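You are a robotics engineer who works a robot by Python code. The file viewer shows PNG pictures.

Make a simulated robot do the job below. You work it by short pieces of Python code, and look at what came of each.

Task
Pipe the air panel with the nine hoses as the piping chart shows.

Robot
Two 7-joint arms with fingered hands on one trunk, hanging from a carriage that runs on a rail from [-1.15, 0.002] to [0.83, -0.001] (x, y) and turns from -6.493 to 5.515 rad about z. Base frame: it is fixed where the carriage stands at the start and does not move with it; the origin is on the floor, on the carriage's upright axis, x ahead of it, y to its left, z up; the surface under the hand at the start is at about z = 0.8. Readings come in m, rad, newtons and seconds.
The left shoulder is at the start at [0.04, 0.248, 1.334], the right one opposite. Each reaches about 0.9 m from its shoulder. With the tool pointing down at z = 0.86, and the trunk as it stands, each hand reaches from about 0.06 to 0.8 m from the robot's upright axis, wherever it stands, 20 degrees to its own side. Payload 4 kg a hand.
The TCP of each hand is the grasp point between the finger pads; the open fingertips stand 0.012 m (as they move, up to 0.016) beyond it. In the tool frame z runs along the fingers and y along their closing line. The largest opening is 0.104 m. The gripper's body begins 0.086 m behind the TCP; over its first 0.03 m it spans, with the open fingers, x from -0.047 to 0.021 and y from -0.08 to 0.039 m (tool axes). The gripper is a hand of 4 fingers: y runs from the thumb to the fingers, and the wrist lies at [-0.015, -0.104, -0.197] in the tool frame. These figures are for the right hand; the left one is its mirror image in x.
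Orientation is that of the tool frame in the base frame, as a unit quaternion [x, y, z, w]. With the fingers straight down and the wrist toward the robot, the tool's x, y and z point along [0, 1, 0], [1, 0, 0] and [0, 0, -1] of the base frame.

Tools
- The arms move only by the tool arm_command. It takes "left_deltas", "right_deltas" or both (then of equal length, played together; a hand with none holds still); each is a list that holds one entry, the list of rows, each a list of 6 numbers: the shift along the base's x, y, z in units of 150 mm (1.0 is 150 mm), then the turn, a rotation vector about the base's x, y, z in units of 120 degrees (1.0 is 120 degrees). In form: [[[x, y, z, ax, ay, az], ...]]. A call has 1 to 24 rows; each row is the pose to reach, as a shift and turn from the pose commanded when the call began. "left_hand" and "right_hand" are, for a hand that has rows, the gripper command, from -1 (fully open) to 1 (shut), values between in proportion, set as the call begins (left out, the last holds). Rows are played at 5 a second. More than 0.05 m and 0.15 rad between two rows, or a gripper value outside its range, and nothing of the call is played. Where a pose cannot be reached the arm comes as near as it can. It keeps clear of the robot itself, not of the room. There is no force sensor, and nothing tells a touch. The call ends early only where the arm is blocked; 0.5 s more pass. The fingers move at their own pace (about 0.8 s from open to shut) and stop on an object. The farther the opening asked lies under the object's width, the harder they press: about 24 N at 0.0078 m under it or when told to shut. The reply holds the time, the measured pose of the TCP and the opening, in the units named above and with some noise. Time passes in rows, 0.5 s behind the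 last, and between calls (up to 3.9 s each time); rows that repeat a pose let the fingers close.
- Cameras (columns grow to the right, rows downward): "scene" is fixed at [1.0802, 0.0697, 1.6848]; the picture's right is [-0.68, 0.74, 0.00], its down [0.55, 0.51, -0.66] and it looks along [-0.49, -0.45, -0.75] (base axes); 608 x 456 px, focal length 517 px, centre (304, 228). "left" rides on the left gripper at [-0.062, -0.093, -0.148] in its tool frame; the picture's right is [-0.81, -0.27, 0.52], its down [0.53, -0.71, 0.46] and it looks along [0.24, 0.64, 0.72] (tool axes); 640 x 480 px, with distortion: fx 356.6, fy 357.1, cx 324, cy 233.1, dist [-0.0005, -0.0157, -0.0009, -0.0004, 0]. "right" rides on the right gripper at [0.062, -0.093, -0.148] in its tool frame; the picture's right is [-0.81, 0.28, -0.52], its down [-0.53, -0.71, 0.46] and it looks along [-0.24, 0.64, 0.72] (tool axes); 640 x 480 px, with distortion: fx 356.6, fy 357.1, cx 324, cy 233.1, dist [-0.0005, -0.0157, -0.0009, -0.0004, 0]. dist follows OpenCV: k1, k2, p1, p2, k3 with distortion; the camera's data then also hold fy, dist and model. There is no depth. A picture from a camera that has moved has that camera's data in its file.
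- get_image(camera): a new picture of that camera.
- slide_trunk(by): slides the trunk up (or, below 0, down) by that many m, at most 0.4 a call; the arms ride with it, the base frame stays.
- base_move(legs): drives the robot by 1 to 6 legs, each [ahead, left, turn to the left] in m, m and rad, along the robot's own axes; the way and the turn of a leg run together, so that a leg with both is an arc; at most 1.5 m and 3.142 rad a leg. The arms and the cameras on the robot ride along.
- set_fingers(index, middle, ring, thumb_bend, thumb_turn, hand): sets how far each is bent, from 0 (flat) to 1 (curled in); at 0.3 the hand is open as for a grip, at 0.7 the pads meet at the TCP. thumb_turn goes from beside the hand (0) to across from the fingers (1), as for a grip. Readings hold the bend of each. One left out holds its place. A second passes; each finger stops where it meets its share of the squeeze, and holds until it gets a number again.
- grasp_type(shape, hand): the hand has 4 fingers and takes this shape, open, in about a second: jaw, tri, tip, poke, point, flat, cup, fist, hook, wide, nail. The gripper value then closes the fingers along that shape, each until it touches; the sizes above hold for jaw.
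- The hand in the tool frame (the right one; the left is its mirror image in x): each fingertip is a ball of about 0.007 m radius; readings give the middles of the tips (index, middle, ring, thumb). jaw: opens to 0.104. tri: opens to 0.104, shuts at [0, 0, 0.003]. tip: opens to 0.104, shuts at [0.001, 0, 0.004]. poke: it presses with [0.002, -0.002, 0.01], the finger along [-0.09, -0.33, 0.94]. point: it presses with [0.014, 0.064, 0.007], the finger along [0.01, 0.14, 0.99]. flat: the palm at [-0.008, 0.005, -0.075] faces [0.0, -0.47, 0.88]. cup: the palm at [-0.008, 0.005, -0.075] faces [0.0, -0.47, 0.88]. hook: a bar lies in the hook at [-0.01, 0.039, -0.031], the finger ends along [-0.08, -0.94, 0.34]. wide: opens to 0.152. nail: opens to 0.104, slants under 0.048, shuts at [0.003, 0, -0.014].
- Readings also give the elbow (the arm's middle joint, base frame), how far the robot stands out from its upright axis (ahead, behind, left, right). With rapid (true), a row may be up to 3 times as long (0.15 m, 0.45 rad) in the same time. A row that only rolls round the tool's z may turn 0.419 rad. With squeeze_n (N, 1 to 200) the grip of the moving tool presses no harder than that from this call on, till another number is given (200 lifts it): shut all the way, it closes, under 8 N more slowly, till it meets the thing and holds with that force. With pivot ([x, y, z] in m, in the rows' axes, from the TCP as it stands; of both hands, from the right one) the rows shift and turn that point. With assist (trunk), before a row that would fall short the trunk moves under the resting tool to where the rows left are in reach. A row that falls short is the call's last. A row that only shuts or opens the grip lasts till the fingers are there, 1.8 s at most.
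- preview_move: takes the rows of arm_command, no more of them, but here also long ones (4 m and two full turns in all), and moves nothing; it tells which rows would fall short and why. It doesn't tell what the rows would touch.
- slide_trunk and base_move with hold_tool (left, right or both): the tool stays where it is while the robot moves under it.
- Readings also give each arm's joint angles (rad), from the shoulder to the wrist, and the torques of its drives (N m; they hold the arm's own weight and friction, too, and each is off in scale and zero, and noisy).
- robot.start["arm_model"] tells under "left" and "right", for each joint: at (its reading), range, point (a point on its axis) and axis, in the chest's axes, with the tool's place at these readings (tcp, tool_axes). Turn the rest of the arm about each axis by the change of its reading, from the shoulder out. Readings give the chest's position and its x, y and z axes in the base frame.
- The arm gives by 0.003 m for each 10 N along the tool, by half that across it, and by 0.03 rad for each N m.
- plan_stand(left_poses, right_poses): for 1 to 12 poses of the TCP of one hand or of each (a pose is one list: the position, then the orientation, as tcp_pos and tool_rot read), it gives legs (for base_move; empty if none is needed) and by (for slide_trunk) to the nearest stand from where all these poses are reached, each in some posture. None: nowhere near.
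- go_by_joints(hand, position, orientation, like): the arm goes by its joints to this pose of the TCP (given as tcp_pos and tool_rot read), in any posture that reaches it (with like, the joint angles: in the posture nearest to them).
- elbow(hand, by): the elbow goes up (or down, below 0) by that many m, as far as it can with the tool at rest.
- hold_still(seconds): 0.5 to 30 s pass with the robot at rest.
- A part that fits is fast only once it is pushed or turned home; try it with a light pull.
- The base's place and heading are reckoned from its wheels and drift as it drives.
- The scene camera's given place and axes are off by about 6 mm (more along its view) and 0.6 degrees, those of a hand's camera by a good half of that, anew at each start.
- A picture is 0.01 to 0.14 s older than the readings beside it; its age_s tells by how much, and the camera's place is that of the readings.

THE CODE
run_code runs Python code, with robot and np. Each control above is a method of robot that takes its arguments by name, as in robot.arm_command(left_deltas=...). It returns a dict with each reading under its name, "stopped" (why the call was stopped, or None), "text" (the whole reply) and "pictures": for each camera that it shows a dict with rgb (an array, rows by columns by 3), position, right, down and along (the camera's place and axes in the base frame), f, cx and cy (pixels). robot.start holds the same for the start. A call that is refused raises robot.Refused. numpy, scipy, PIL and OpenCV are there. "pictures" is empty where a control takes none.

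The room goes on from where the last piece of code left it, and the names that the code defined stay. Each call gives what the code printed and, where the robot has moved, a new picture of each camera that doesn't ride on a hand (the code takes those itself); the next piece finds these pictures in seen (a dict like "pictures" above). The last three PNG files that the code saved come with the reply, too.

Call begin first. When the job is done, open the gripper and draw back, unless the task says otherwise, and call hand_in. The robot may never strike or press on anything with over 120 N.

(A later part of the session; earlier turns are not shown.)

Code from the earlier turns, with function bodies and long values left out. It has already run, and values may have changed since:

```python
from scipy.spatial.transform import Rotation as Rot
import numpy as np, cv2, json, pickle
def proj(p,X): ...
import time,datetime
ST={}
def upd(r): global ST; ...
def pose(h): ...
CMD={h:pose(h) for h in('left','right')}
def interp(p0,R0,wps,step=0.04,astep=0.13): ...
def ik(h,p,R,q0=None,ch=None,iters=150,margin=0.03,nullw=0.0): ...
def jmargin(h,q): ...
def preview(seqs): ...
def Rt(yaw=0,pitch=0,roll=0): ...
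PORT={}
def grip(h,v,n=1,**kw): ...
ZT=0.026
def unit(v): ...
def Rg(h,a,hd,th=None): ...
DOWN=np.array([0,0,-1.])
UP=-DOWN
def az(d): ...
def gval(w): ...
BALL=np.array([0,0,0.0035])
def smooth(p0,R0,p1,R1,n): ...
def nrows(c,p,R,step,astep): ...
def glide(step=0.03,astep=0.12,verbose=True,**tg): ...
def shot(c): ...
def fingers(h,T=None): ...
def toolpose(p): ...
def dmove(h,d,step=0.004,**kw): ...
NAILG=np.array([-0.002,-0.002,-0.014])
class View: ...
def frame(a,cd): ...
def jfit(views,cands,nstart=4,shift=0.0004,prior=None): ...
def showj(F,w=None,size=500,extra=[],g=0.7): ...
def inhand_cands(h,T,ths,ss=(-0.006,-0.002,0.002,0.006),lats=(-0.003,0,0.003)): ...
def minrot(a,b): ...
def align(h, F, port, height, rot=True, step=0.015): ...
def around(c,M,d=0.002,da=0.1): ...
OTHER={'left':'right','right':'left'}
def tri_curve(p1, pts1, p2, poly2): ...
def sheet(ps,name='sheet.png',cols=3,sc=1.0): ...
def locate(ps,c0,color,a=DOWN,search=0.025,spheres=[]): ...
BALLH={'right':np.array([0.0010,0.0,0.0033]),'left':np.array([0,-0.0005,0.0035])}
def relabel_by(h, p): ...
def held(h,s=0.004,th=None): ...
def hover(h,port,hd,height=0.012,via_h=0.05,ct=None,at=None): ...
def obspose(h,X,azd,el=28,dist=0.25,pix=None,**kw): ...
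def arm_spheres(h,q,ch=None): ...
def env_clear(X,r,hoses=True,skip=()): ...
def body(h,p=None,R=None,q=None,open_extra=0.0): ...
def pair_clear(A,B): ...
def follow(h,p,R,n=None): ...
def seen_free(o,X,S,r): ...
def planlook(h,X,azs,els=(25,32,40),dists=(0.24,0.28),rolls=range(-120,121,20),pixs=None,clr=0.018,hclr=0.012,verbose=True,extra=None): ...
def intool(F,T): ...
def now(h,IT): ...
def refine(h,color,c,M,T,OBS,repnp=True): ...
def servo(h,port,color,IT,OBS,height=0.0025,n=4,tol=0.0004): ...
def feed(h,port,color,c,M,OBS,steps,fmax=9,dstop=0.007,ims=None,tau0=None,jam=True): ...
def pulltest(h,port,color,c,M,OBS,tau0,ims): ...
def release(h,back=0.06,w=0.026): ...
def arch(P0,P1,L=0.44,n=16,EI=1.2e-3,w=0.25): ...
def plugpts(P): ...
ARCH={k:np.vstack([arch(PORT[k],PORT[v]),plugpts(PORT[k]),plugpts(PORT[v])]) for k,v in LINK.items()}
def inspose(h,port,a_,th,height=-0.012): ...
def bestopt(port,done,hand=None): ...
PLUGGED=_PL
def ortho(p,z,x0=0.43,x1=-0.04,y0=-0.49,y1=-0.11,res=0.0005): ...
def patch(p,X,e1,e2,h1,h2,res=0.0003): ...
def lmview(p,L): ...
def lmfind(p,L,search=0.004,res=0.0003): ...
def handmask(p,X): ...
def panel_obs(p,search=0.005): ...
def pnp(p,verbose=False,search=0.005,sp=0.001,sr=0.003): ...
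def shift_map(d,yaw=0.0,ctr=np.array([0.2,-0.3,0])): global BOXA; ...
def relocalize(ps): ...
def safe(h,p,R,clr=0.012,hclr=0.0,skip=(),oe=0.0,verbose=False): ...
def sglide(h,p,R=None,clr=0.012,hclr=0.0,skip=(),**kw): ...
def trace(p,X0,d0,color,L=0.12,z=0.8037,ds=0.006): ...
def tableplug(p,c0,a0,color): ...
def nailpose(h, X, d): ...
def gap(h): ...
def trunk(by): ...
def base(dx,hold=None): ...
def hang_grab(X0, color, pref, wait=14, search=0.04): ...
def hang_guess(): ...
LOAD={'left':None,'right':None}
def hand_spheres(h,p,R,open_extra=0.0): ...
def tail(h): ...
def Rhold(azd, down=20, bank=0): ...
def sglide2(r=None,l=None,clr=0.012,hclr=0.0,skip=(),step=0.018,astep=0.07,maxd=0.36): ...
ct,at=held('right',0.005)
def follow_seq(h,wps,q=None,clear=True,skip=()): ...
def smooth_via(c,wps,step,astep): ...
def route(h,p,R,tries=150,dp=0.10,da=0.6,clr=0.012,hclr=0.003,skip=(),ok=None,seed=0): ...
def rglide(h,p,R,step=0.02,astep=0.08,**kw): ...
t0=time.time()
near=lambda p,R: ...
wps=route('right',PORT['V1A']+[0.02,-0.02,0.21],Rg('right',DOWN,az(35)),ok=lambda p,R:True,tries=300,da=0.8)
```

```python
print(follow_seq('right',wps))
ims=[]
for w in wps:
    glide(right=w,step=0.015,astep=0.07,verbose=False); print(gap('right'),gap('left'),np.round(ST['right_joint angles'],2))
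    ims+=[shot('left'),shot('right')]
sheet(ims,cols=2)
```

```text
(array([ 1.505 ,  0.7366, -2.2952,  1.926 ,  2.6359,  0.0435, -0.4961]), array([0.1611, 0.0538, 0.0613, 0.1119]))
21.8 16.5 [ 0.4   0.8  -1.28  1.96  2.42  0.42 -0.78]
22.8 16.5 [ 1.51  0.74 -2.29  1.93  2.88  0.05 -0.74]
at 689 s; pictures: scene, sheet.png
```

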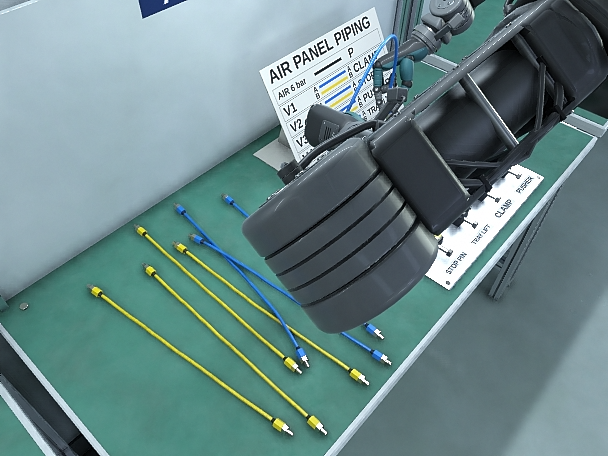

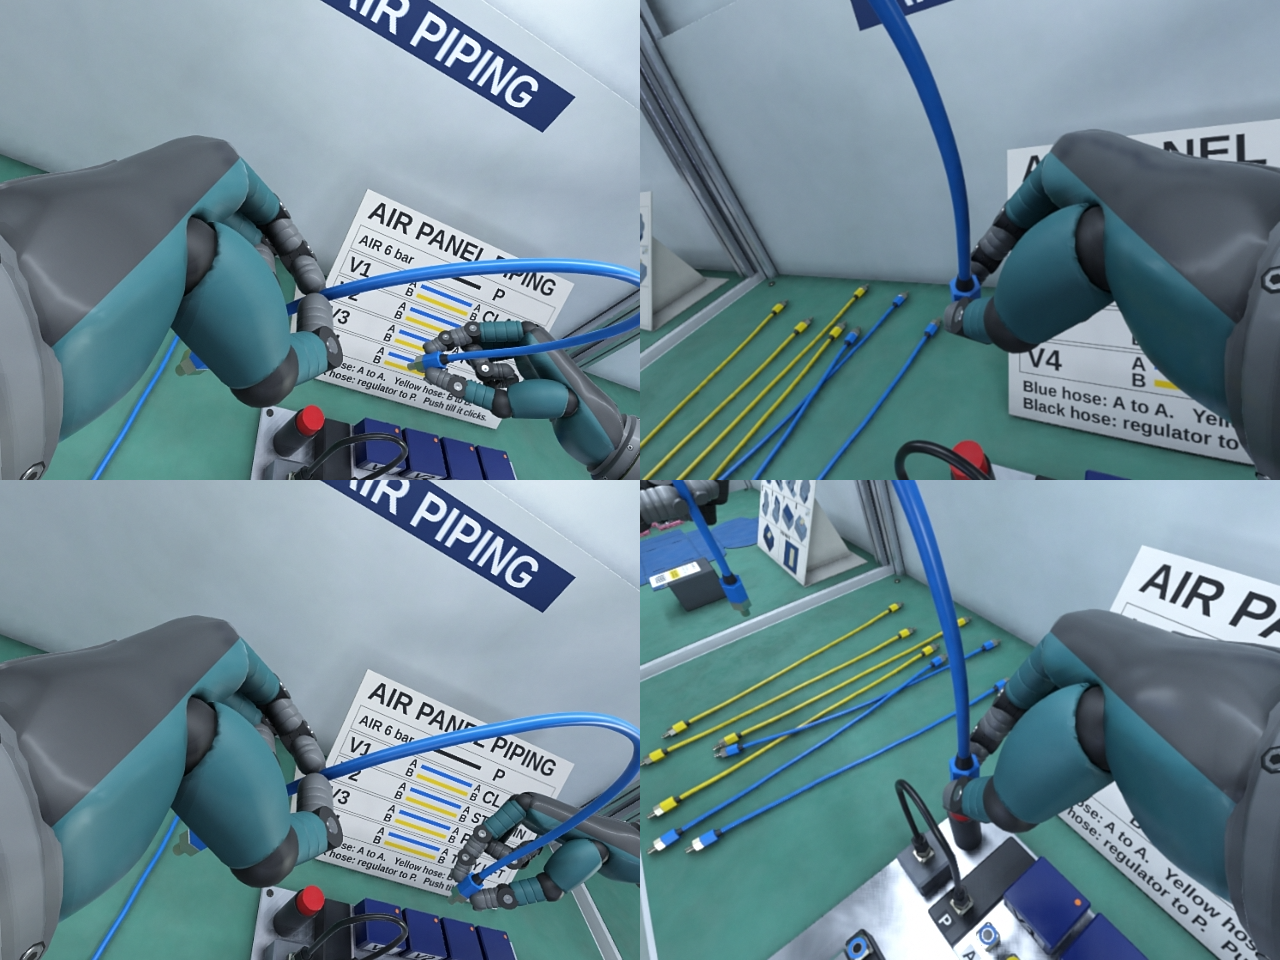

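```python
print([j['range'] for j in robot.start['arm_model']['right']['joints']] if 'joints' in robot.start['arm_model']['right'] else robot.start['arm_model']['right'])
relocalize([shot('right'),shot('left')])
ct,at=held('right',0.005)
for hd in (42,35,30):
    Rv=Rg('right',DOWN,az(hd))
    for hgt in (0.06,0.012,-0.012):
        p=PORT['V1A']+[0,0,hgt+ZT]-Rv.apply(ct)
        f=follow_seq('right',[(p,Rv)]); pv=preview({'right':interp(*CMD['right'],[(p,Rv)],0.03,0.12)})
        print(hd,hgt,p.round(3),None if f is None else (f[0].round(2),f[1].round(3)),pv[0],pv[1][:150] if not pv[0] else '')
```

```text
{'at': [-0.05184, 2.38272, -0.56112, 2.22058, 1.08263, -0.11798, 1.1568], 'range': [[-1.15192, 2.96706], [-0.40143, 2.56563], [-2.56563, 2.56563], [0.03491, 2.51327], [-2.86234, 2.86234], [-2.00713, 2.00713], [-3.00197, 3.00197]], 'point': [[0.04, -0.1765, 0.0], [0.04, -0.2483, 0.0], [0.0437, -0.3152, 0.0706], [0.0776, -0.4834, 0.2226], [0.1654, -0.4952, 0.1467], [0.3173, -0.4692, -0.0361], [0.3504, -0.4691, -0.08]], 'axis': [[0.0, -1.0, 0.0], [-0.9987, 0.0, 0.0519], [0.0377, -0.6881, 0.7247], [0.5616, 0.6144, 0.5542], [0.6353, 0.1088, -0.7645], [0.7315, -0.402, 0.5507], [0.6018, 0.001, -0.7987]], 'slides': [False, False, False, False, False, False, False], 'tcp': [0.4217, -0.454, -0.2333], 'tool_axes': [[-0.0008, 1.0, 0.0006], [1.0, 0.0008, 0.0], [0.0, 0.0006, -1.0]]}
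reloc 5 [-0.7  0.3 -0.7] rms 0.23
reloc 5 [ 0.   0.  -0.4] rms 0.22
42 0.06 [ 0.284 -0.377  0.947] (array([ 0.88,  0.76, -1.76,  1.59,  2.17, -0.28, -0.51]), array([0.066, 0.011, 0.208, 0.258])) True 
42 0.012 [ 0.284 -0.377  0.899] (array([ 0.67,  0.68, -1.56,  1.41,  2.14, -0.37, -0.63]), array([0.022, 0.011, 0.209, 0.258])) True 
42 -0.012 [ 0.284 -0.377  0.875] (array([ 0.6 ,  0.63, -1.48,  1.31,  2.15, -0.41, -0.71]), array([0.004, 0.011, 0.211, 0.263])) True 
35 0.06 [ 0.283 -0.377  0.947] (array([ 0.93,  0.78, -1.87,  1.65,  2.16, -0.11, -0.39]), array([0.066, 0.013, 0.209, 0.242])) True 
35 0.012 [ 0.283 -0.377  0.899] (array([ 0.67,  0.72, -1.6 ,  1.47,  2.1 , -0.22, -0.51]), array([0.021, 0.012, 0.21 , 0.245])) True 
35 -0.012 [ 0.283 -0.377  0.875] (array([ 0.57,  0.66, -1.49,  1.38,  2.11, -0.28, -0.61]), array([0.004, 0.013, 0.212, 0.25 ])) True 
30 0.06 [ 0.283 -0.377  0.947] (array([ 1.  ,  0.77, -1.99,  1.69,  2.21,  0.03, -0.34]), array([0.066, 0.014, 0.21 , 0.229])) True 
30 0.012 [ 0.283 -0.377  0.899] (array([ 0.7 ,  0.73, -1.67,  1.52,  2.06, -0.1 , -0.39]), array([0.021, 0.013, 0.21 , 0.235])) True 
30 -0.012 [ 0.283 -0.377  0.875] (array([ 0.57,  0.68, -1.52,  1.42,  2.06, -0.17, -0.5 ]), array([0.003, 0.013, 0.213, 0.241])) True
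at 689 s; pictures: scene
```

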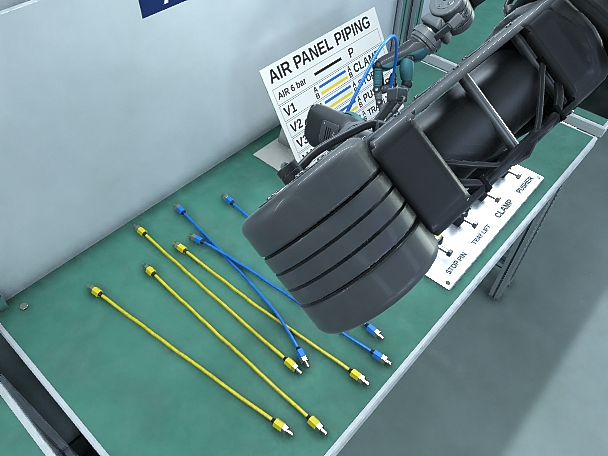

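```python
Rv=Rg('right',DOWN,az(42)); p=PORT['V1A']+[0,0,0.06+ZT]-Rv.apply(ct)
sglide2(r=(p,Rv),l=([0.46,-0.30,1.06],Rhold(215,35)))
print(np.round(ST['right_joint angles'],2),np.round(ST['left_joint angles'],2))
a=shot('left'); b=shot('right'); sheet([a,b],cols=2)
print(proj(a,PORT['V1A']),np.linalg.norm(np.array(a['position'])-PORT['V1A']),a['position'])
```

```text
moved [0.066 0.01  0.193] gaps 16.5 22.9
[ 0.96  0.75 -1.88  1.6   2.37 -0.22 -0.64] [ 0.13  1.12 -1.45  2.33  2.2   1.1  -0.24]
[421.2135 442.734 ] 0.4398096827610491 [ 0.4775 -0.1769  1.197 ]
at 692 s; pictures: scene, sheet.png
```

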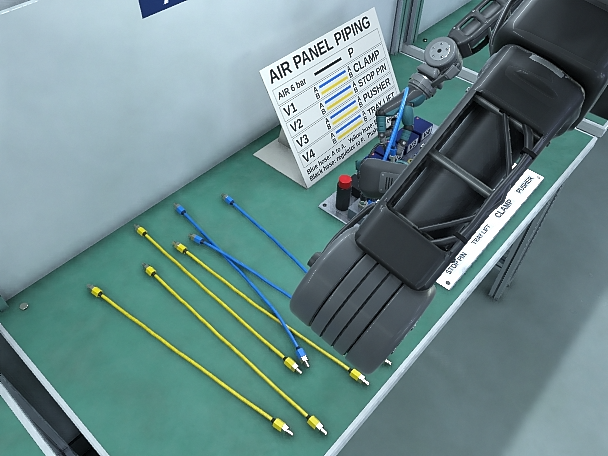

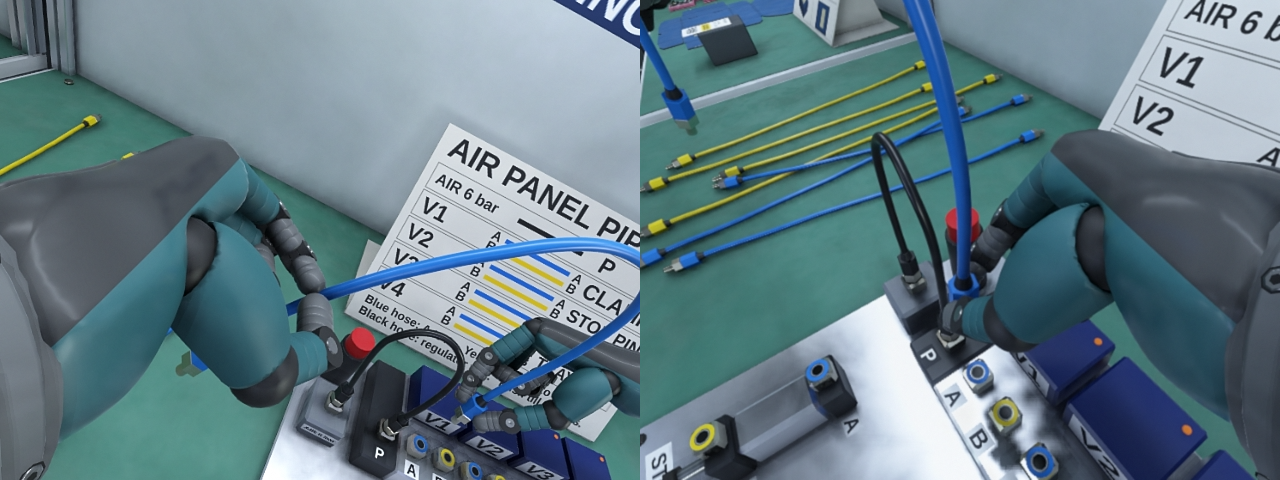

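```python
c0=PORT['V1A']+[0,0,0.014+ZT]
sglide('right',c0-Rv.apply(ct),Rv,clr=0.008,step=0.012)
def ex(p,R):
    e=R.apply([-1,0,0]); to=unit(np.r_[(CMD['right'][0]-p)[:2],0]); want=unit(UP+0.5*to)
    return 2.5*np.arccos(np.clip(e@want,-1,1))
X=PORT['V1A']+[0,0,0.015]
for azs in ([35],[55],[75],[95],[115]):
    try:
        p,R=planlook('left',X,azs,els=(30,38,46),dists=(0.25,0.29),extra=ex,pixs=[(470,330),(500,230),(420,370),(420,420),(500,400)]); print(p.round(3),R.apply([-1,0,0]).round(2),R.apply([0,0,1]).round(2))
    except Exception as e: print(azs,e)
```

```text
look left (np.int64(35), 30, 0.29, (500, 400), -40) 1.8
[ 0.429 -0.376  0.921] [-0.57  0.16  0.8 ] [-0.79 -0.36 -0.49]
look left (np.int64(55), 38, 0.29, (420, 370), -60) 1.07
[ 0.385 -0.32   0.926] [-0.4  -0.24  0.88] [-0.72 -0.51 -0.47]
look left (np.int64(75), 38, 0.29, (420, 420), -60) 1.45
[ 0.373 -0.302  0.946] [-0.42 -0.25  0.87] [-0.46 -0.77 -0.44]
look left (np.int64(95), 38, 0.29, (420, 420), -60) 2.07
[ 0.342 -0.283  0.955] [-0.45 -0.35  0.82] [-0.2  -0.86 -0.48]
look left (np.int64(115), 46, 0.29, (420, 420), -80) 2.48
[ 0.311 -0.271  0.957] [-0.09 -0.56  0.82] [ 0.11 -0.82 -0.55]
at 694 s; pictures: scene
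```

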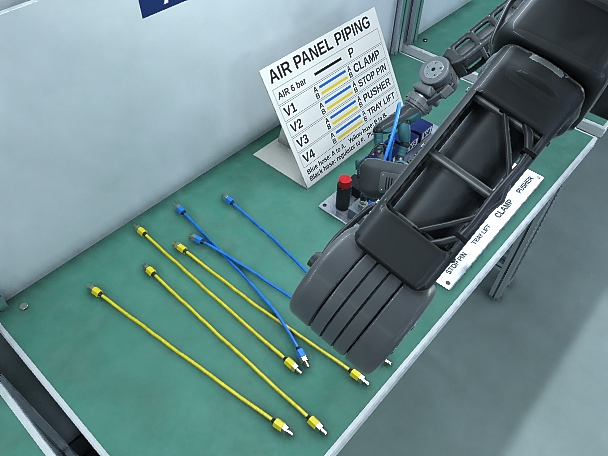

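```python
PIX=[(470,330),(500,230),(420,370),(420,420),(500,400)]
def lookat(X,azs,els=(30,38,46),dists=(0.25,0.29),step=0.018):
    p,R=planlook('left',X,azs,els=els,dists=dists,extra=ex if LOAD['left'] is not None else None,pixs=PIX)
    glide(left=(p,R),step=step,astep=0.08,verbose=False); upd(robot.hold_still(seconds=0.6))
    return pnp(shot('left'),verbose=True)
v1=lookat(X,[100]); v2=lookat(X,[55]); vr=pnp(shot('right'),verbose=True); T=toolpose(vr)
print(gap('right'),gap('left'))
Fj=jfit([View(x,c0,'blue',fingers('right',T)) for x in(v1,v2,vr)],inhand_cands('right',T,range(26,60,8)))
print(((Fj['tip']-PORT['V1A'])*1000).round(1),Fj['a'].round(3),Fj['each']); IT=intool(Fj,T); print(IT[0]*1000,IT[1][:,2])
sheet(showj(Fj,w=90,size=540,extra=[PORT['V1A']])+[v1,v2,vr])
```

```text
look left (np.int64(100), 38, 0.29, (420, 420), -60) 2.23
pnp 5 d [-0.5 -1.7 -0.1  2.   1.7  2.1] rms 0.35
look left (np.int64(55), 38, 0.29, (420, 420), -60) 1.46
pnp 3 d [-0.5 -0.6  0.3 -0.5 -0.6 -1.2] rms 0.06
pnp 8 d [-0.  -0.6 -0.3  2.  -2.1 -1.3] rms 0.12
24.4 16.5
[ 5.1  3.3 16.2] [ 0.068  0.129 -0.989] [np.float64(0.154), np.float64(0.191), np.float64(0.132)]
[-0.2824  0.4605  6.0874] [-0.5033 -0.051   0.8626]
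at 702 s; pictures: scene, sheet.png
```

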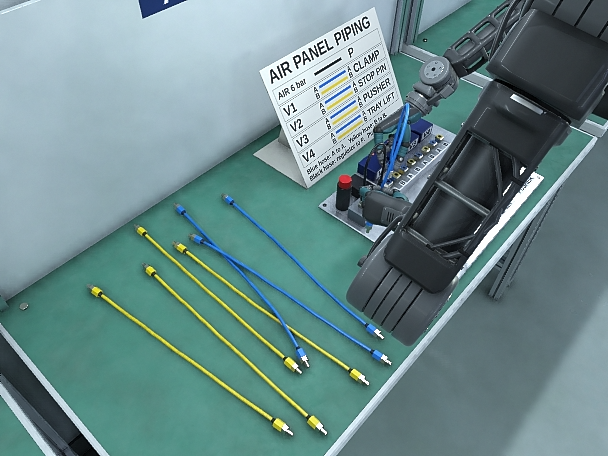

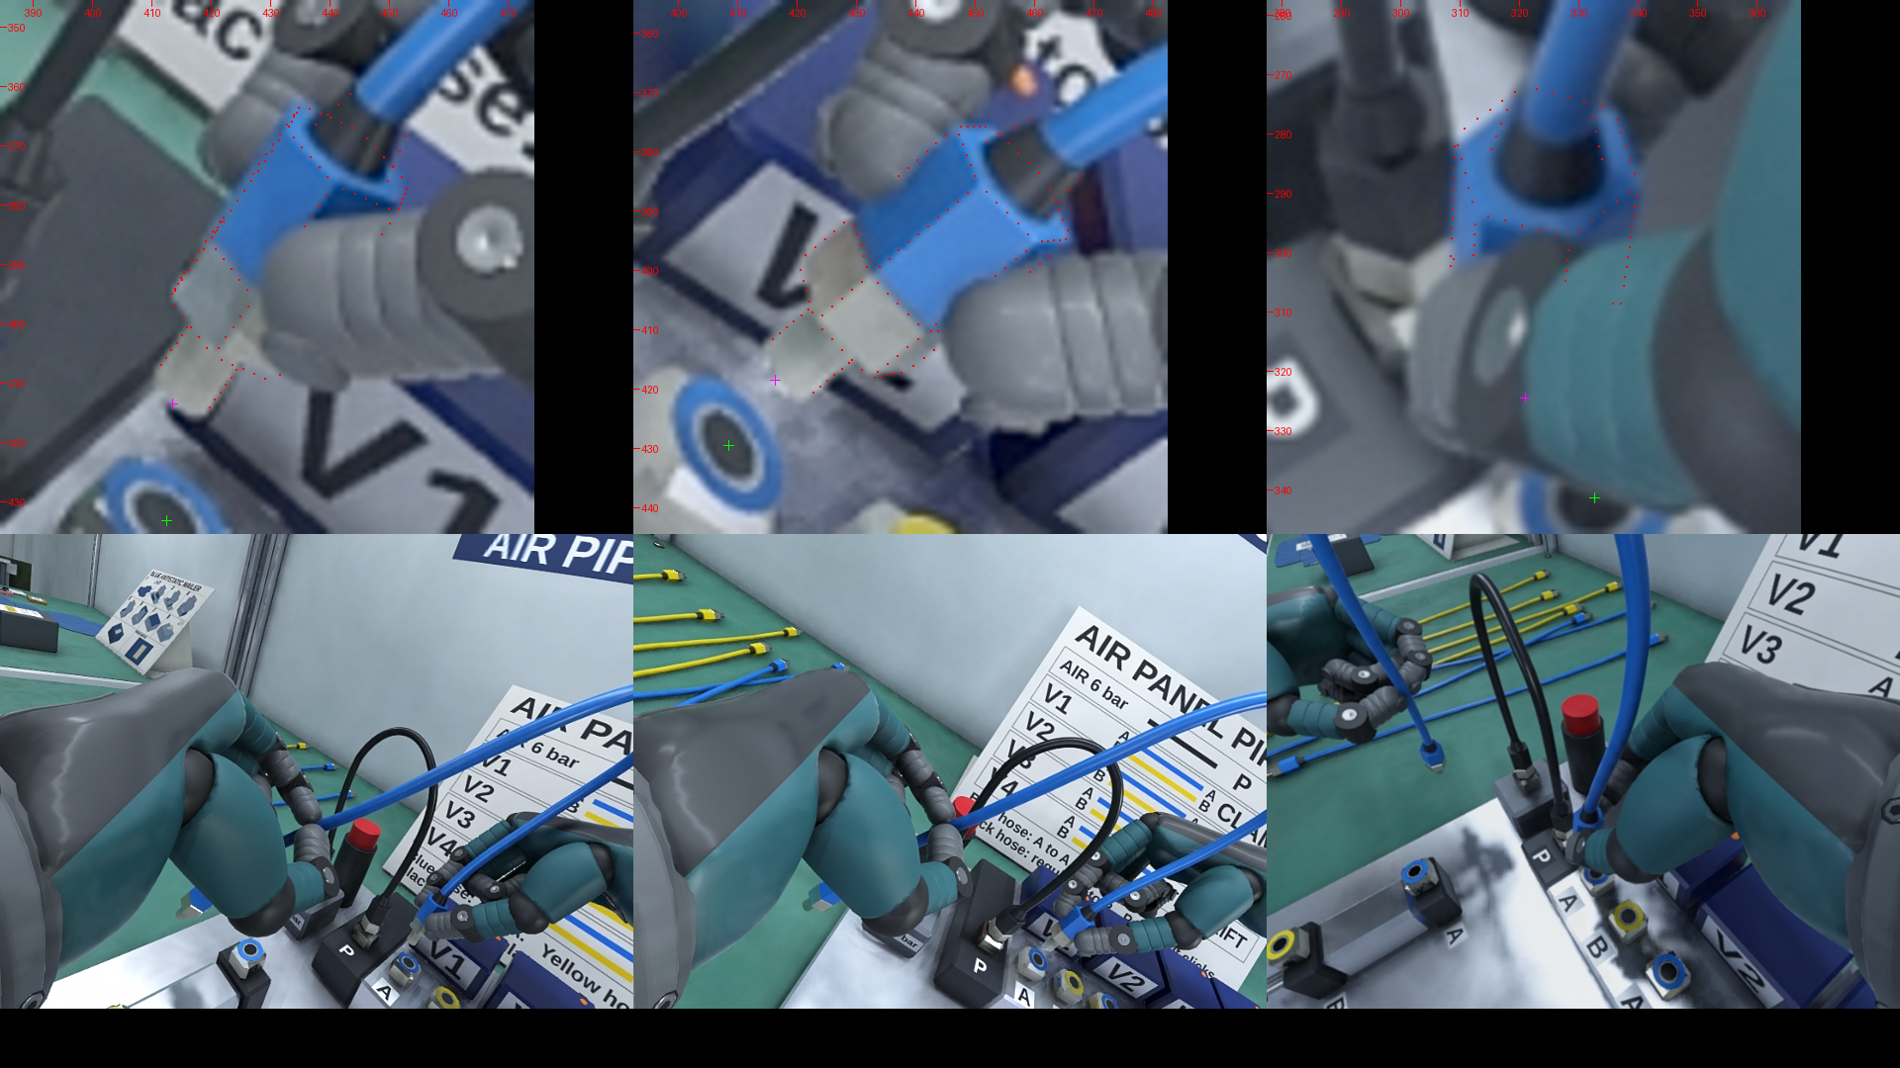

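```python
OBS=v2
c,M=align('right',Fj,'V1A',0.006)
upd(robot.hold_still(seconds=0.5))
def twofit(h,color,c,M,extra=[]):
    global OBS
    vl=pnp(shot(OTHER[h])); vr=pnp(shot(h)); T=toolpose(vr); OBS=vl
    F=jfit([View(x,c,color,fingers(h,T)) for x in[vl,vr]+extra],around(c,M,0.0015,0.07),nstart=3); F['T']=T; return F
F2=twofit('right','blue',c,M); IT=intool(F2,F2['T'])
print(((F2['tip']-PORT['V1A'])*1000).round(1),F2['a'].round(3),F2['each'],IT[0]*1000,IT[1][:,2],gap('right'))
sheet(showj(F2,w=80,size=640,extra=[PORT['V1A']]))
```

```text
[ 2.5 -1.2  6. ] [ 0.082  0.008 -0.997] [np.float64(0.179), np.float64(0.131)] [-0.592   0.7226  5.4987] [-0.4454  0.0012  0.8953] 24.3
at 704 s; pictures: scene, sheet.png
```

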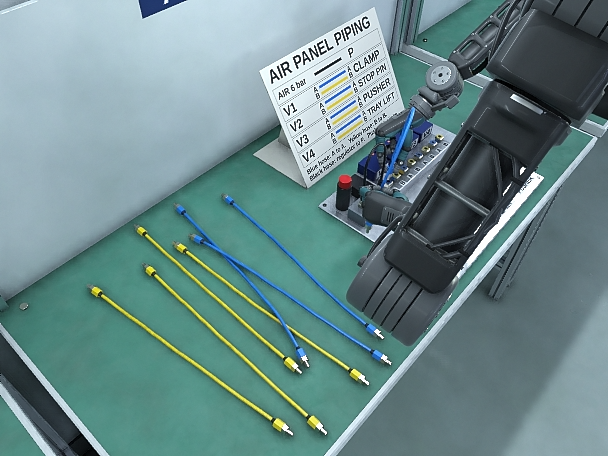

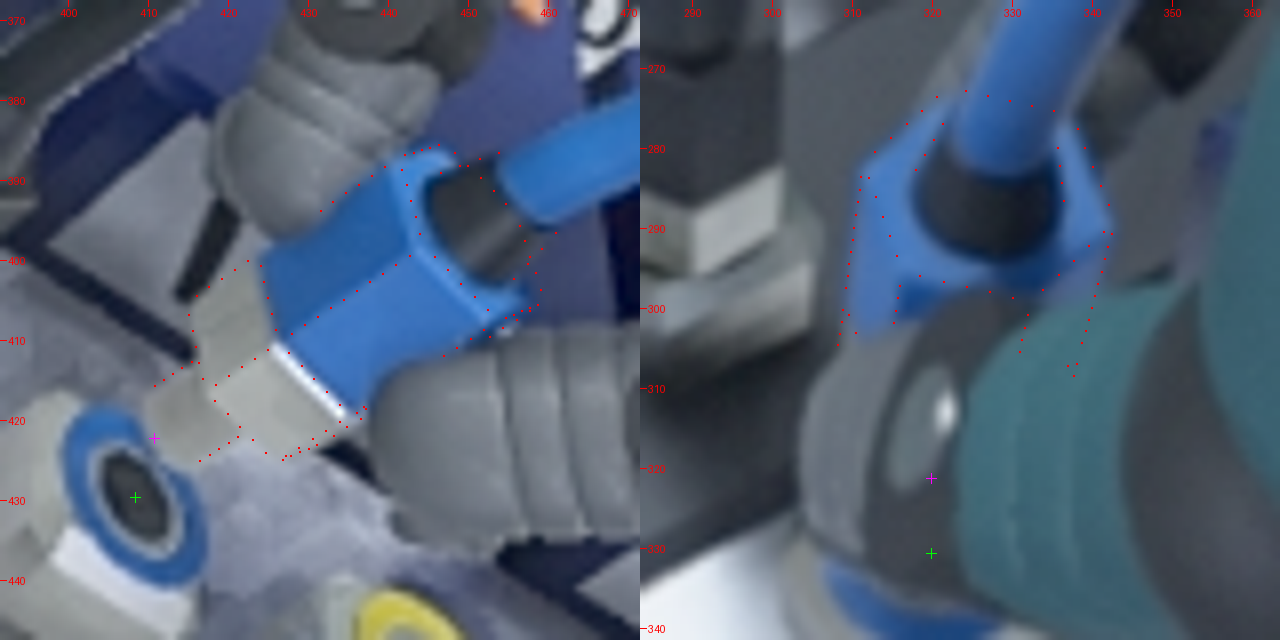

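```python
def servo2(h,port,color,F,height=0.003,n=4,tol=0.0005,tilt=0.05):
    for k in range(n):
        e=F['tip']-PORT[port]-[0,0,height]; tl=np.linalg.norm(F['a'][:2])
        if k and np.linalg.norm(e[:2])<tol and abs(e[2])<0.0015 and tl<tilt*1.5: break
        if tl>tilt: c,M=align(h,F,port,height)
        else: dmove(h,-e); c,M=F['c']-e,F['M']
        F=twofit(h,color,c,M); it=intool(F,F['T'])
        print('servo',((F['tip']-PORT[port])*1000).round(1),F['a'].round(3),np.round(F['each'],3),'in tool',(it[0]*1000).round(1),it[1][:,2].round(2),gap(h))
    return F
Fs=servo2('right','V1A','blue',F2)
sheet(showj(Fs,w=80,size=640,extra=[PORT['V1A']]))
```

```text
servo [0.4 2.9 3.4] [ 0.021  0.044 -0.999] [0.167 0.127] in tool [0.3 0.4 5.3] [-0.4  -0.02  0.92] 24.3
servo [ 0.1 -1.1  2.9] [ 0.007  0.03  -1.   ] [0.166 0.128] in tool [-0.2  0.6  5.7] [-0.42 -0.01  0.91] 23.6
servo [0.4 1.1 2.1] [ 0.039  0.068 -0.997] [0.175 0.132] in tool [0.2 0.4 5.6] [-0.38 -0.02  0.93] 23.6
servo [-0.3 -0.4  4.2] [ 0.001 -0.005 -1.   ] [0.175 0.125] in tool [-0.   0.6  5.7] [-0.38 -0.02  0.92] 23.6
at 708 s; pictures: scene, sheet.png
```

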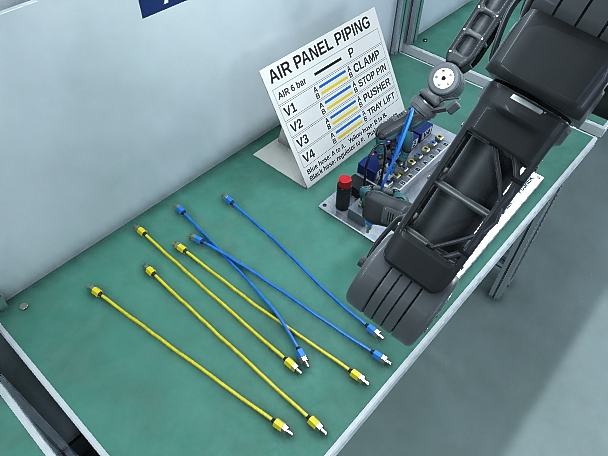

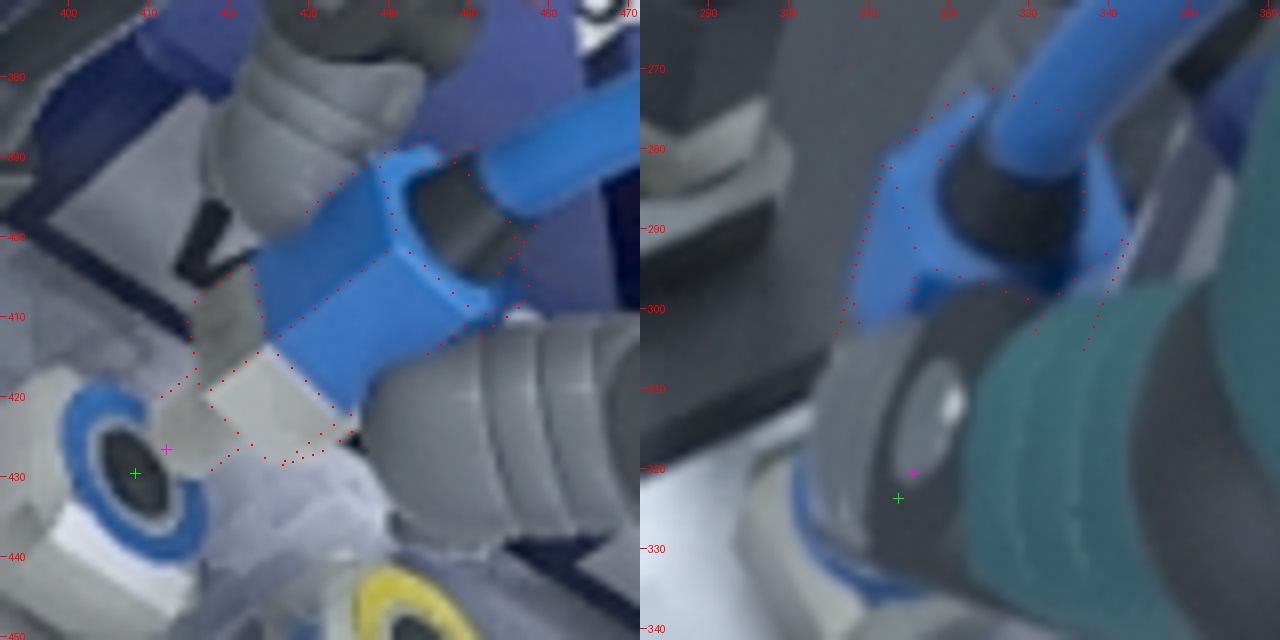

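```python
ims=[]; tau0=np.array(ST['right_joint torques'])
c,M,F=feed('right','V1A','blue',Fs['c'],Fs['M'],OBS,[0.006,0.002,0.003,0.003],dstop=0.0055,ims=ims,tau0=tau0)
print(F['jam']); sheet(ims,cols=4)
```

```text
nom 1.8 depth 1.9 lat 0.6 a [ 0.05  0.04 -1.  ] F [-2.8  1.3  2.6] gap 23.6 sc 0.19
nom 3.8 depth 3.2 lat 0.3 a [-0.03 -0.03 -1.  ] F [-1.5  0.9  2.1] gap 23.6 sc 0.21
nom 6.8 depth 4.7 lat 0.1 a [-0.02  0.03 -1.  ] F [-2.2  1.5  6.9] gap 23.6 sc 0.19
nom 9.8 depth 7.2 lat 0.4 a [ 0.03  0.07 -1.  ] F [-2.4  1.7  9.3] gap 23.6 sc 0.19
False
at 711 s; pictures: scene, sheet.png
```

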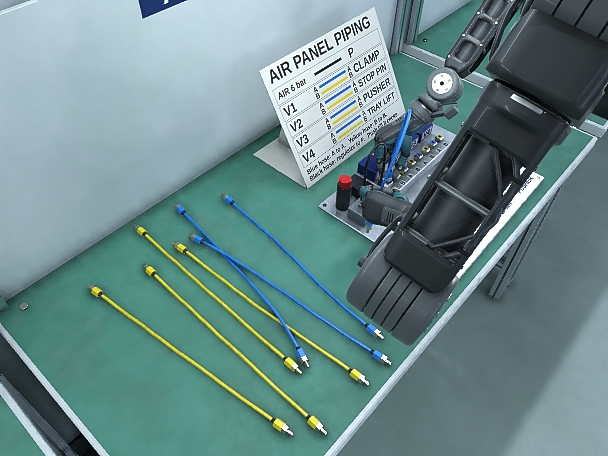

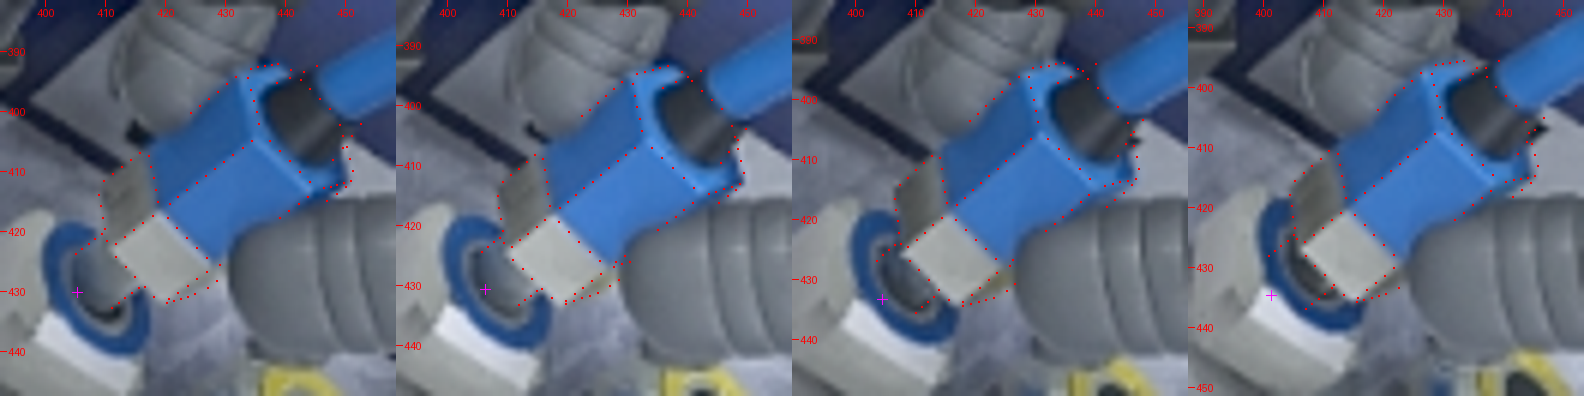

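```python
ims=[]
grip('right',1.0,n=2,squeeze_n=17)
c,M,F=feed('right','V1A','blue',c,M,OBS,[0.003]*6,fmax=19,dstop=0.0122,ims=ims,tau0=tau0,jam=False)
if F['depth']>0.011:
    ok=pulltest('right','V1A','blue',c,M,OBS,tau0,ims); print('holds',ok)
sheet(ims,cols=4)
```

```text
nom 10.2 depth 8.2 lat 0.8 a [-0.01  0.06 -1.  ] F [-2.8  1.6 10.2] gap 22.8 sc 0.21
nom 13.2 depth 9.4 lat 0.7 a [ 0.02  0.09 -1.  ] F [-4.   2.5 14.8] gap 22.0 sc 0.21
nom 16.2 depth 13.5 lat 0.7 a [-0.01  0.05 -1.  ] F [-3.   2.3 13.9] gap 21.0 sc 0.19
pull [-1.7 -0.4 -6.3] depth 14.4
holds True
at 716 s; pictures: scene, sheet.png
```

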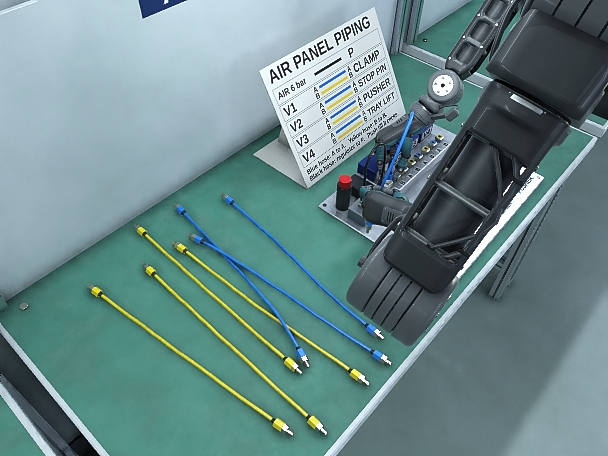

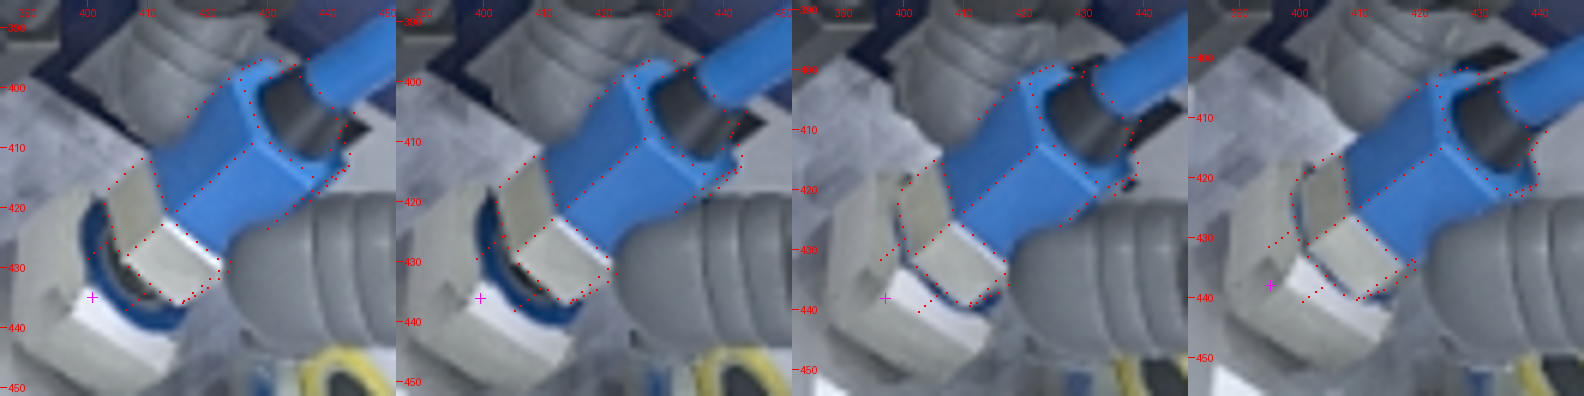

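```python
PLUGGED.add('V1A'); RB=CMD['right'][1]
release('right'); grip('right',gval(0.032),squeeze_n=10)
sglide('right',CMD['right'][0]+[-0.04,0.0,0.05],None)
a=pnp(shot('left')); b=pnp(shot('right')); sheet([a,b],cols=2)
print(CMD['left'][0],CMD['left'][1].as_matrix().round(2),CMD['right'][0],ST['right_joint angles'])
```

```text
[ 0.3951 -0.332   0.9382] [[ 0.38  0.62 -0.69]
 [ 0.19 -0.78 -0.6 ]
 [-0.9   0.09 -0.42]] [ 0.2234 -0.3894  0.9818] [1.487, 0.749, -2.452, 1.861, 2.402, 0.122, -0.585]
at 721 s; pictures: scene, sheet.png
```

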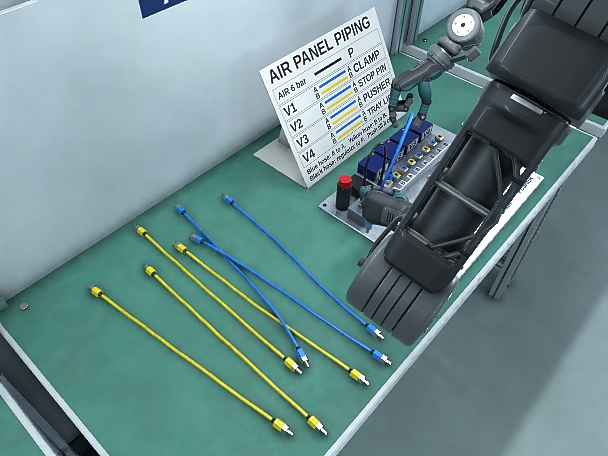

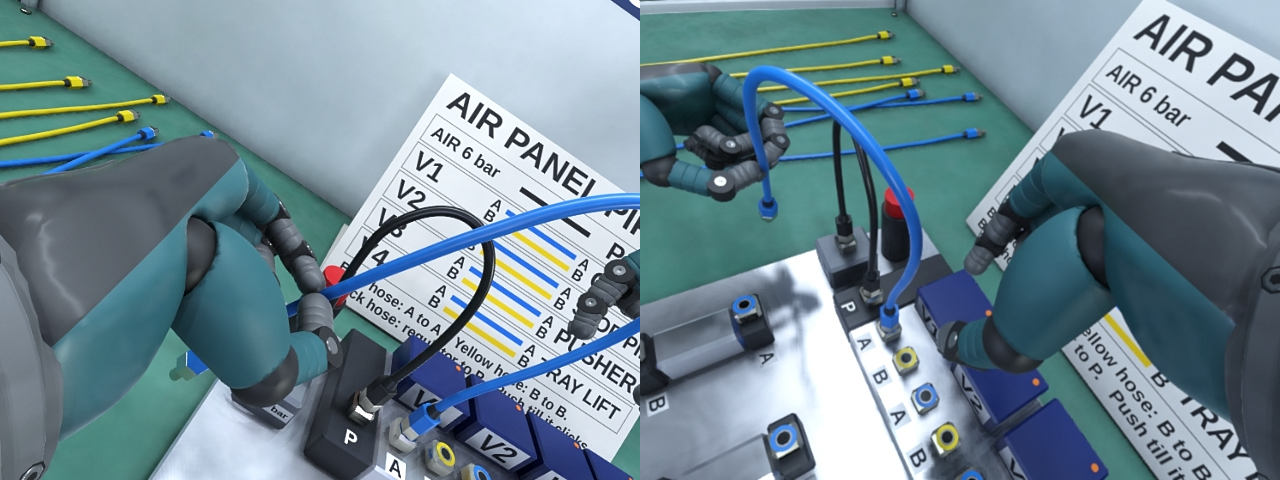

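```python
def azof(v): return np.degrees(np.arctan2(v[1],v[0]))
def wrap(a): return (a+180)%360-180
def mtool(RL0,hd0):
    e0=RL0.apply([-1,0,0]); return RL0.inv().apply(minrot(DOWN,e0).apply(az(hd0)))
def zero_az(mt,hdB,PB,PA):
    # finger azimuth of the left hand (index up) that leaves the arch untwisted
    n=azof((PB-PA)[:2])+90; want=2*n-hdB
    return (want-azof(Rhold(0,0).apply(mt)))%360
mt=mtool(Rt(18,-58),-64); print(mt, zero_az(mt,42,PORT['V1A'],PORT['CA']), zero_az(mt,42,PORT['V1A'],CMD['left'][0]))
print(ST['chest position'],ST['robot x, y, heading'])
print(ARCH['V1A'][::6].round(3))
```

```text
[-0.      0.4067  0.9135] 51.42734464735118 154.53773703217308
[0.3306, -0.0024, 1.4757] [0.3333, -0.0058, -1.569]
[[ 0.284 -0.373  0.888]
 [ 0.285 -0.373  0.943]
 [ 0.277 -0.369  0.997]
 [ 0.251 -0.353  1.043]
 [ 0.208 -0.327  1.062]
 [ 0.164 -0.3    1.044]
 [ 0.138 -0.284  0.999]
 [ 0.13  -0.279  0.945]
 [ 0.13  -0.28   0.89 ]
 [ 0.281 -0.369  0.876]
 [ 0.286 -0.377  0.876]
 [ 0.127 -0.275  0.878]
 [ 0.133 -0.284  0.878]]
at 721 s; pictures: none, as the robot has not moved
```

```python
def portfit(ps,port,color):
    c=PORT[port]+[0,0,ZT-0.0125]
    pr=lambda c_,M: 0.01*(np.linalg.norm((c_-c)[:2])/0.001)**2+0.01*(np.linalg.norm(M[:2,2])/0.04)**2
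    F=jfit([View(p,c,color,[]) for p in ps],[(c+[0,0,dz],frame(DOWN,az(r))) for r in range(0,60,10) for dz in(-0.002,0,0.002,0.005)],nstart=3,prior=pr)
    F['depth']=PORT[port][2]-F['tip'][2]; F['roll']=azof(F['cd'])%60; return F
F=portfit([a,b],'V1A','blue'); print(F['depth'],F['roll'],F['each']); ims=showj(F,w=66,size=400)
sglide('right',[0.16,-0.38,1.02],Rg('right',DOWN,az(20),45))
sglide('left',[0.37,-0.24,1.0],Rhold(215,15),step=0.018,astep=0.08)
sglide('left',[0.31,-0.20,1.0],Rhold(215,10),step=0.018,astep=0.08)
upd(robot.hold_still(seconds=1))
a=pnp(shot('left')); b=pnp(shot('right'))
F=portfit([b],'V1A','blue'); print(F['depth'],F['roll'],F['each']); ims+=showj(F,w=66,size=400)
sheet(ims+[a,b])
```

```text
0.012404747850786046 42.782654370165496 [np.float64(0.208), np.float64(0.181)]
0.013455413569190222 39.72463837148319 [np.float64(0.177)]
at 729 s; pictures: scene, sheet.png
```

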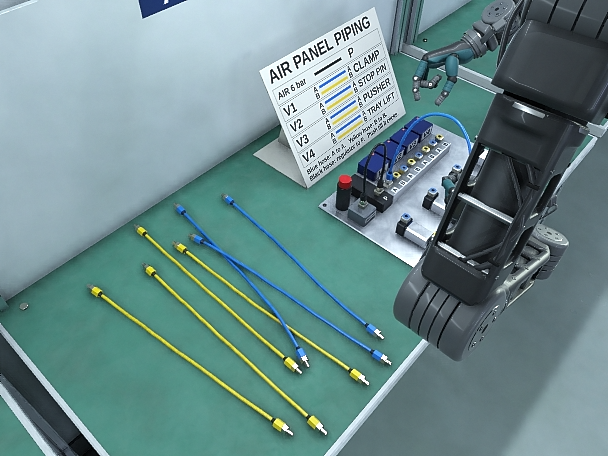

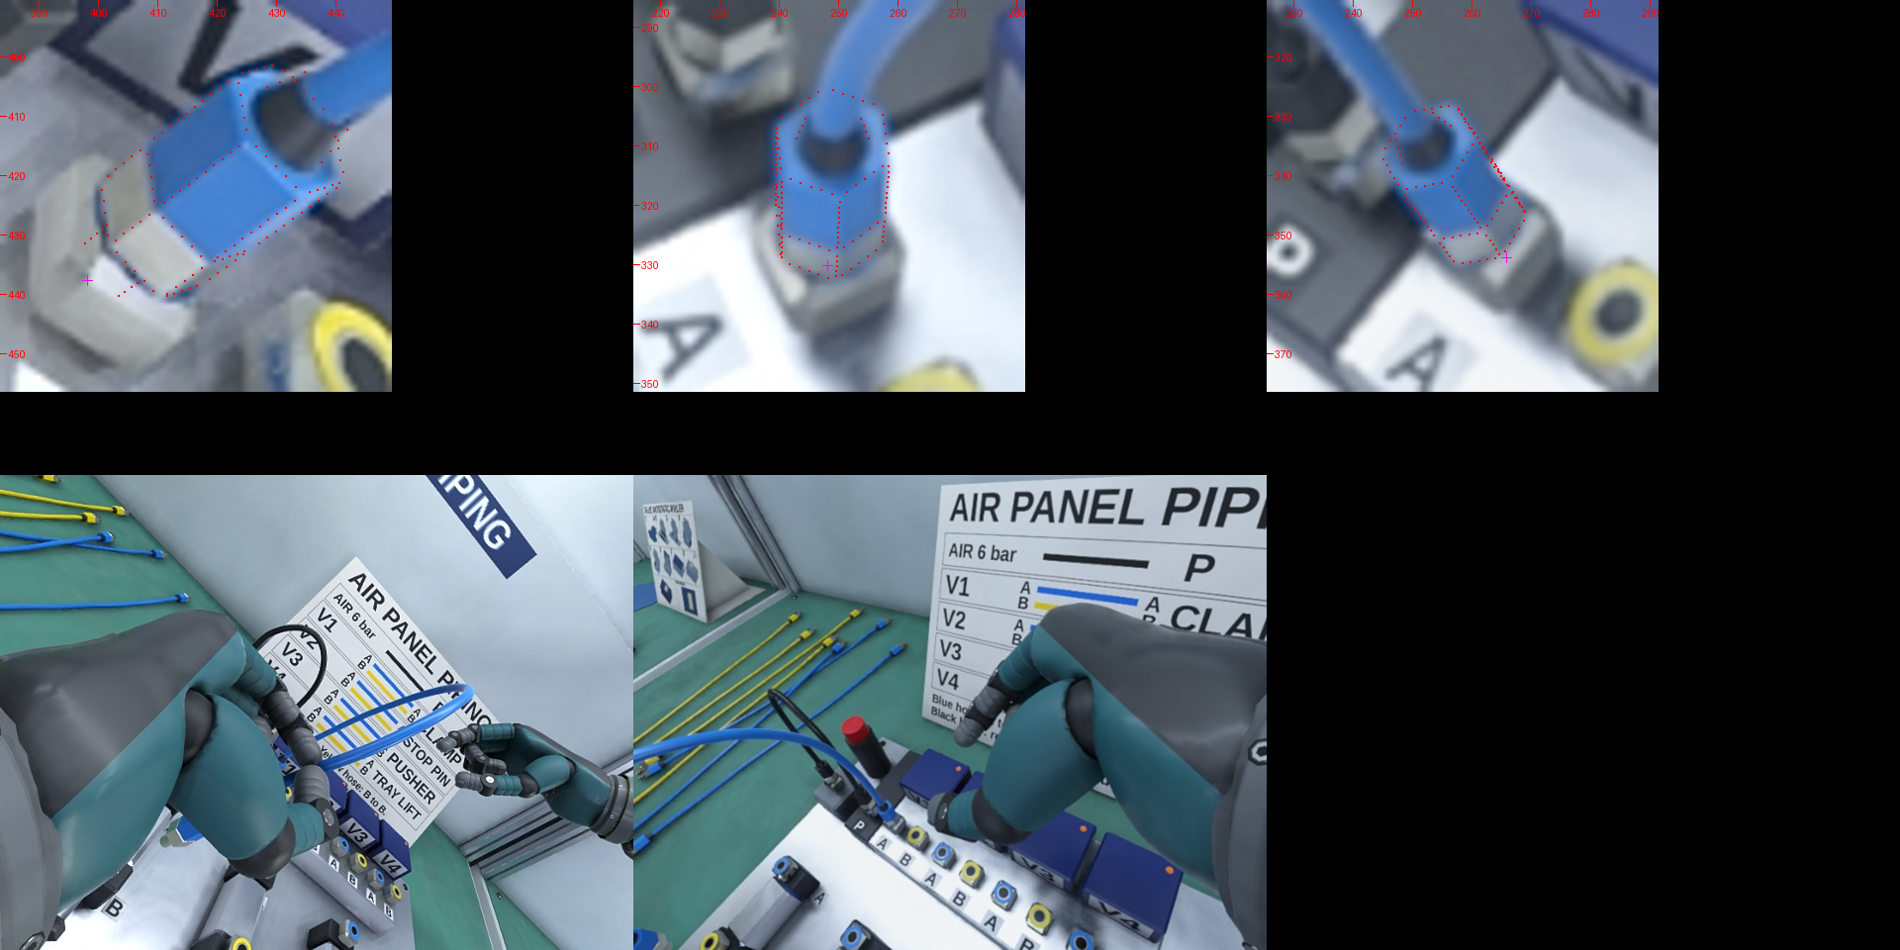

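```python
LOAD_=LOAD['left']; LOAD['left']=None
def handover_opts(P,azls,hds,th=42,down=5):
    out={}
    for azl in azls:
        RL=Rhold(azl,down); ql,el=ik('left',P,RL,np.array(ST['left_joint angles']))
        if el>0.002: print(azl,'left no ik'); continue
        BL=body('left',P,RL,ql); c=P+RL.apply(NAILG)+[0,0,-0.062]; row=[]
        for hd in hds:
            R=Rg('right',DOWN,az(hd),th); p=c+[0,0,0.005]-R.apply(BALLH['right']); qr,er=ik('right',p,R,np.array(ST['right_joint angles']))
            row.append('  -  ' if er>0.002 else f"{pair_clear(body('right',p,R,qr,0.006),BL):.3f}")
        print(azl,'jm',jmargin('left',ql).min().round(2),row)
hds=list(range(-80,41,15)); print(hds)
handover_opts(np.array([0.27,-0.22,1.03]),range(160,261,15),hds)
LOAD['left']=LOAD_
```

```text
[-80, -65, -50, -35, -20, -5, 10, 25, 40]
160 jm 0.62 ['0.007', '0.011', '0.013', '0.010', '0.009', '0.010', '0.007', '0.002', '-0.008']
175 jm 0.7 ['-0.001', '0.007', '0.011', '0.013', '0.010', '0.009', '0.010', '0.007', '0.002']
190 jm 0.7 ['-0.012', '-0.001', '0.007', '0.011', '0.013', '0.010', '0.009', '0.010', '0.007']
205 jm 0.75 ['-0.041', '-0.012', '-0.001', '0.007', '0.011', '0.013', '0.010', '0.009', '0.010']
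220 jm 0.64 ['-0.033', '-0.041', '-0.012', '-0.001', '0.007', '0.011', '0.013', '0.010', '0.009']
235 jm 0.43 ['-0.035', '-0.029', '-0.041', '-0.012', '-0.001', '0.007', '0.011', '0.013', '0.010']
250 jm 0.24 ['-0.032', '-0.026', '-0.029', '-0.041', '-0.012', '-0.001', '0.007', '0.011', '0.013']
at 729 s; pictures: none, as the robot has not moved
```

```python
sglide('left',[0.27,-0.22,1.03],Rhold(190,5),step=0.018,astep=0.08)
def tailguess():
    t,R=pose('left'); a=R.apply([1,0,0]); return t+R.apply(NAILG)+0.062*a,a
cA,aA=tailguess(); print(cA,aA)
R1=Rg('right',DOWN,az(5),60); rglide('right',cA-R1.apply(BALL+[0,0,0.09]),R1)
upd(robot.hold_still(seconds=1)); b1=shot('right')
R2=Rg('right',DOWN,az(-50),45); rglide('right',cA-R2.apply(BALL+[0,0,0.08]),R2)
upd(robot.hold_still(seconds=1)); b2=shot('right')
Fa=locate([b1,b2],cA,'blue',a=aA,search=0.025)
sheet(showj(Fa,w=90,size=540)+[shot('left'),b1,b2]); print(ST['right_joint angles'])
```

```text
[ 0.2901 -0.2158  0.9712] [ 0.0852  0.0159 -0.9962]
route right 0 [0.142 0.13  0.04  0.344] [-0.81  0.86 -0.3   2.11  2.31 -0.24 -0.85]
route right 0 [0.156 0.168 0.016 0.054] [-1.04  0.37 -0.72  2.22  1.6   0.9  -0.58]
locate [ 0.2902 -0.2226  0.9552] [ 0.074 -0.107 -0.991] corner az 3 col [0.72, 0.37] res 0.2 [np.float64(0.167), np.float64(0.122)]
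[-1.108, 0.297, -0.667, 2.22, 1.552, 0.813, -0.578]
at 741 s; pictures: scene, sheet.png
```

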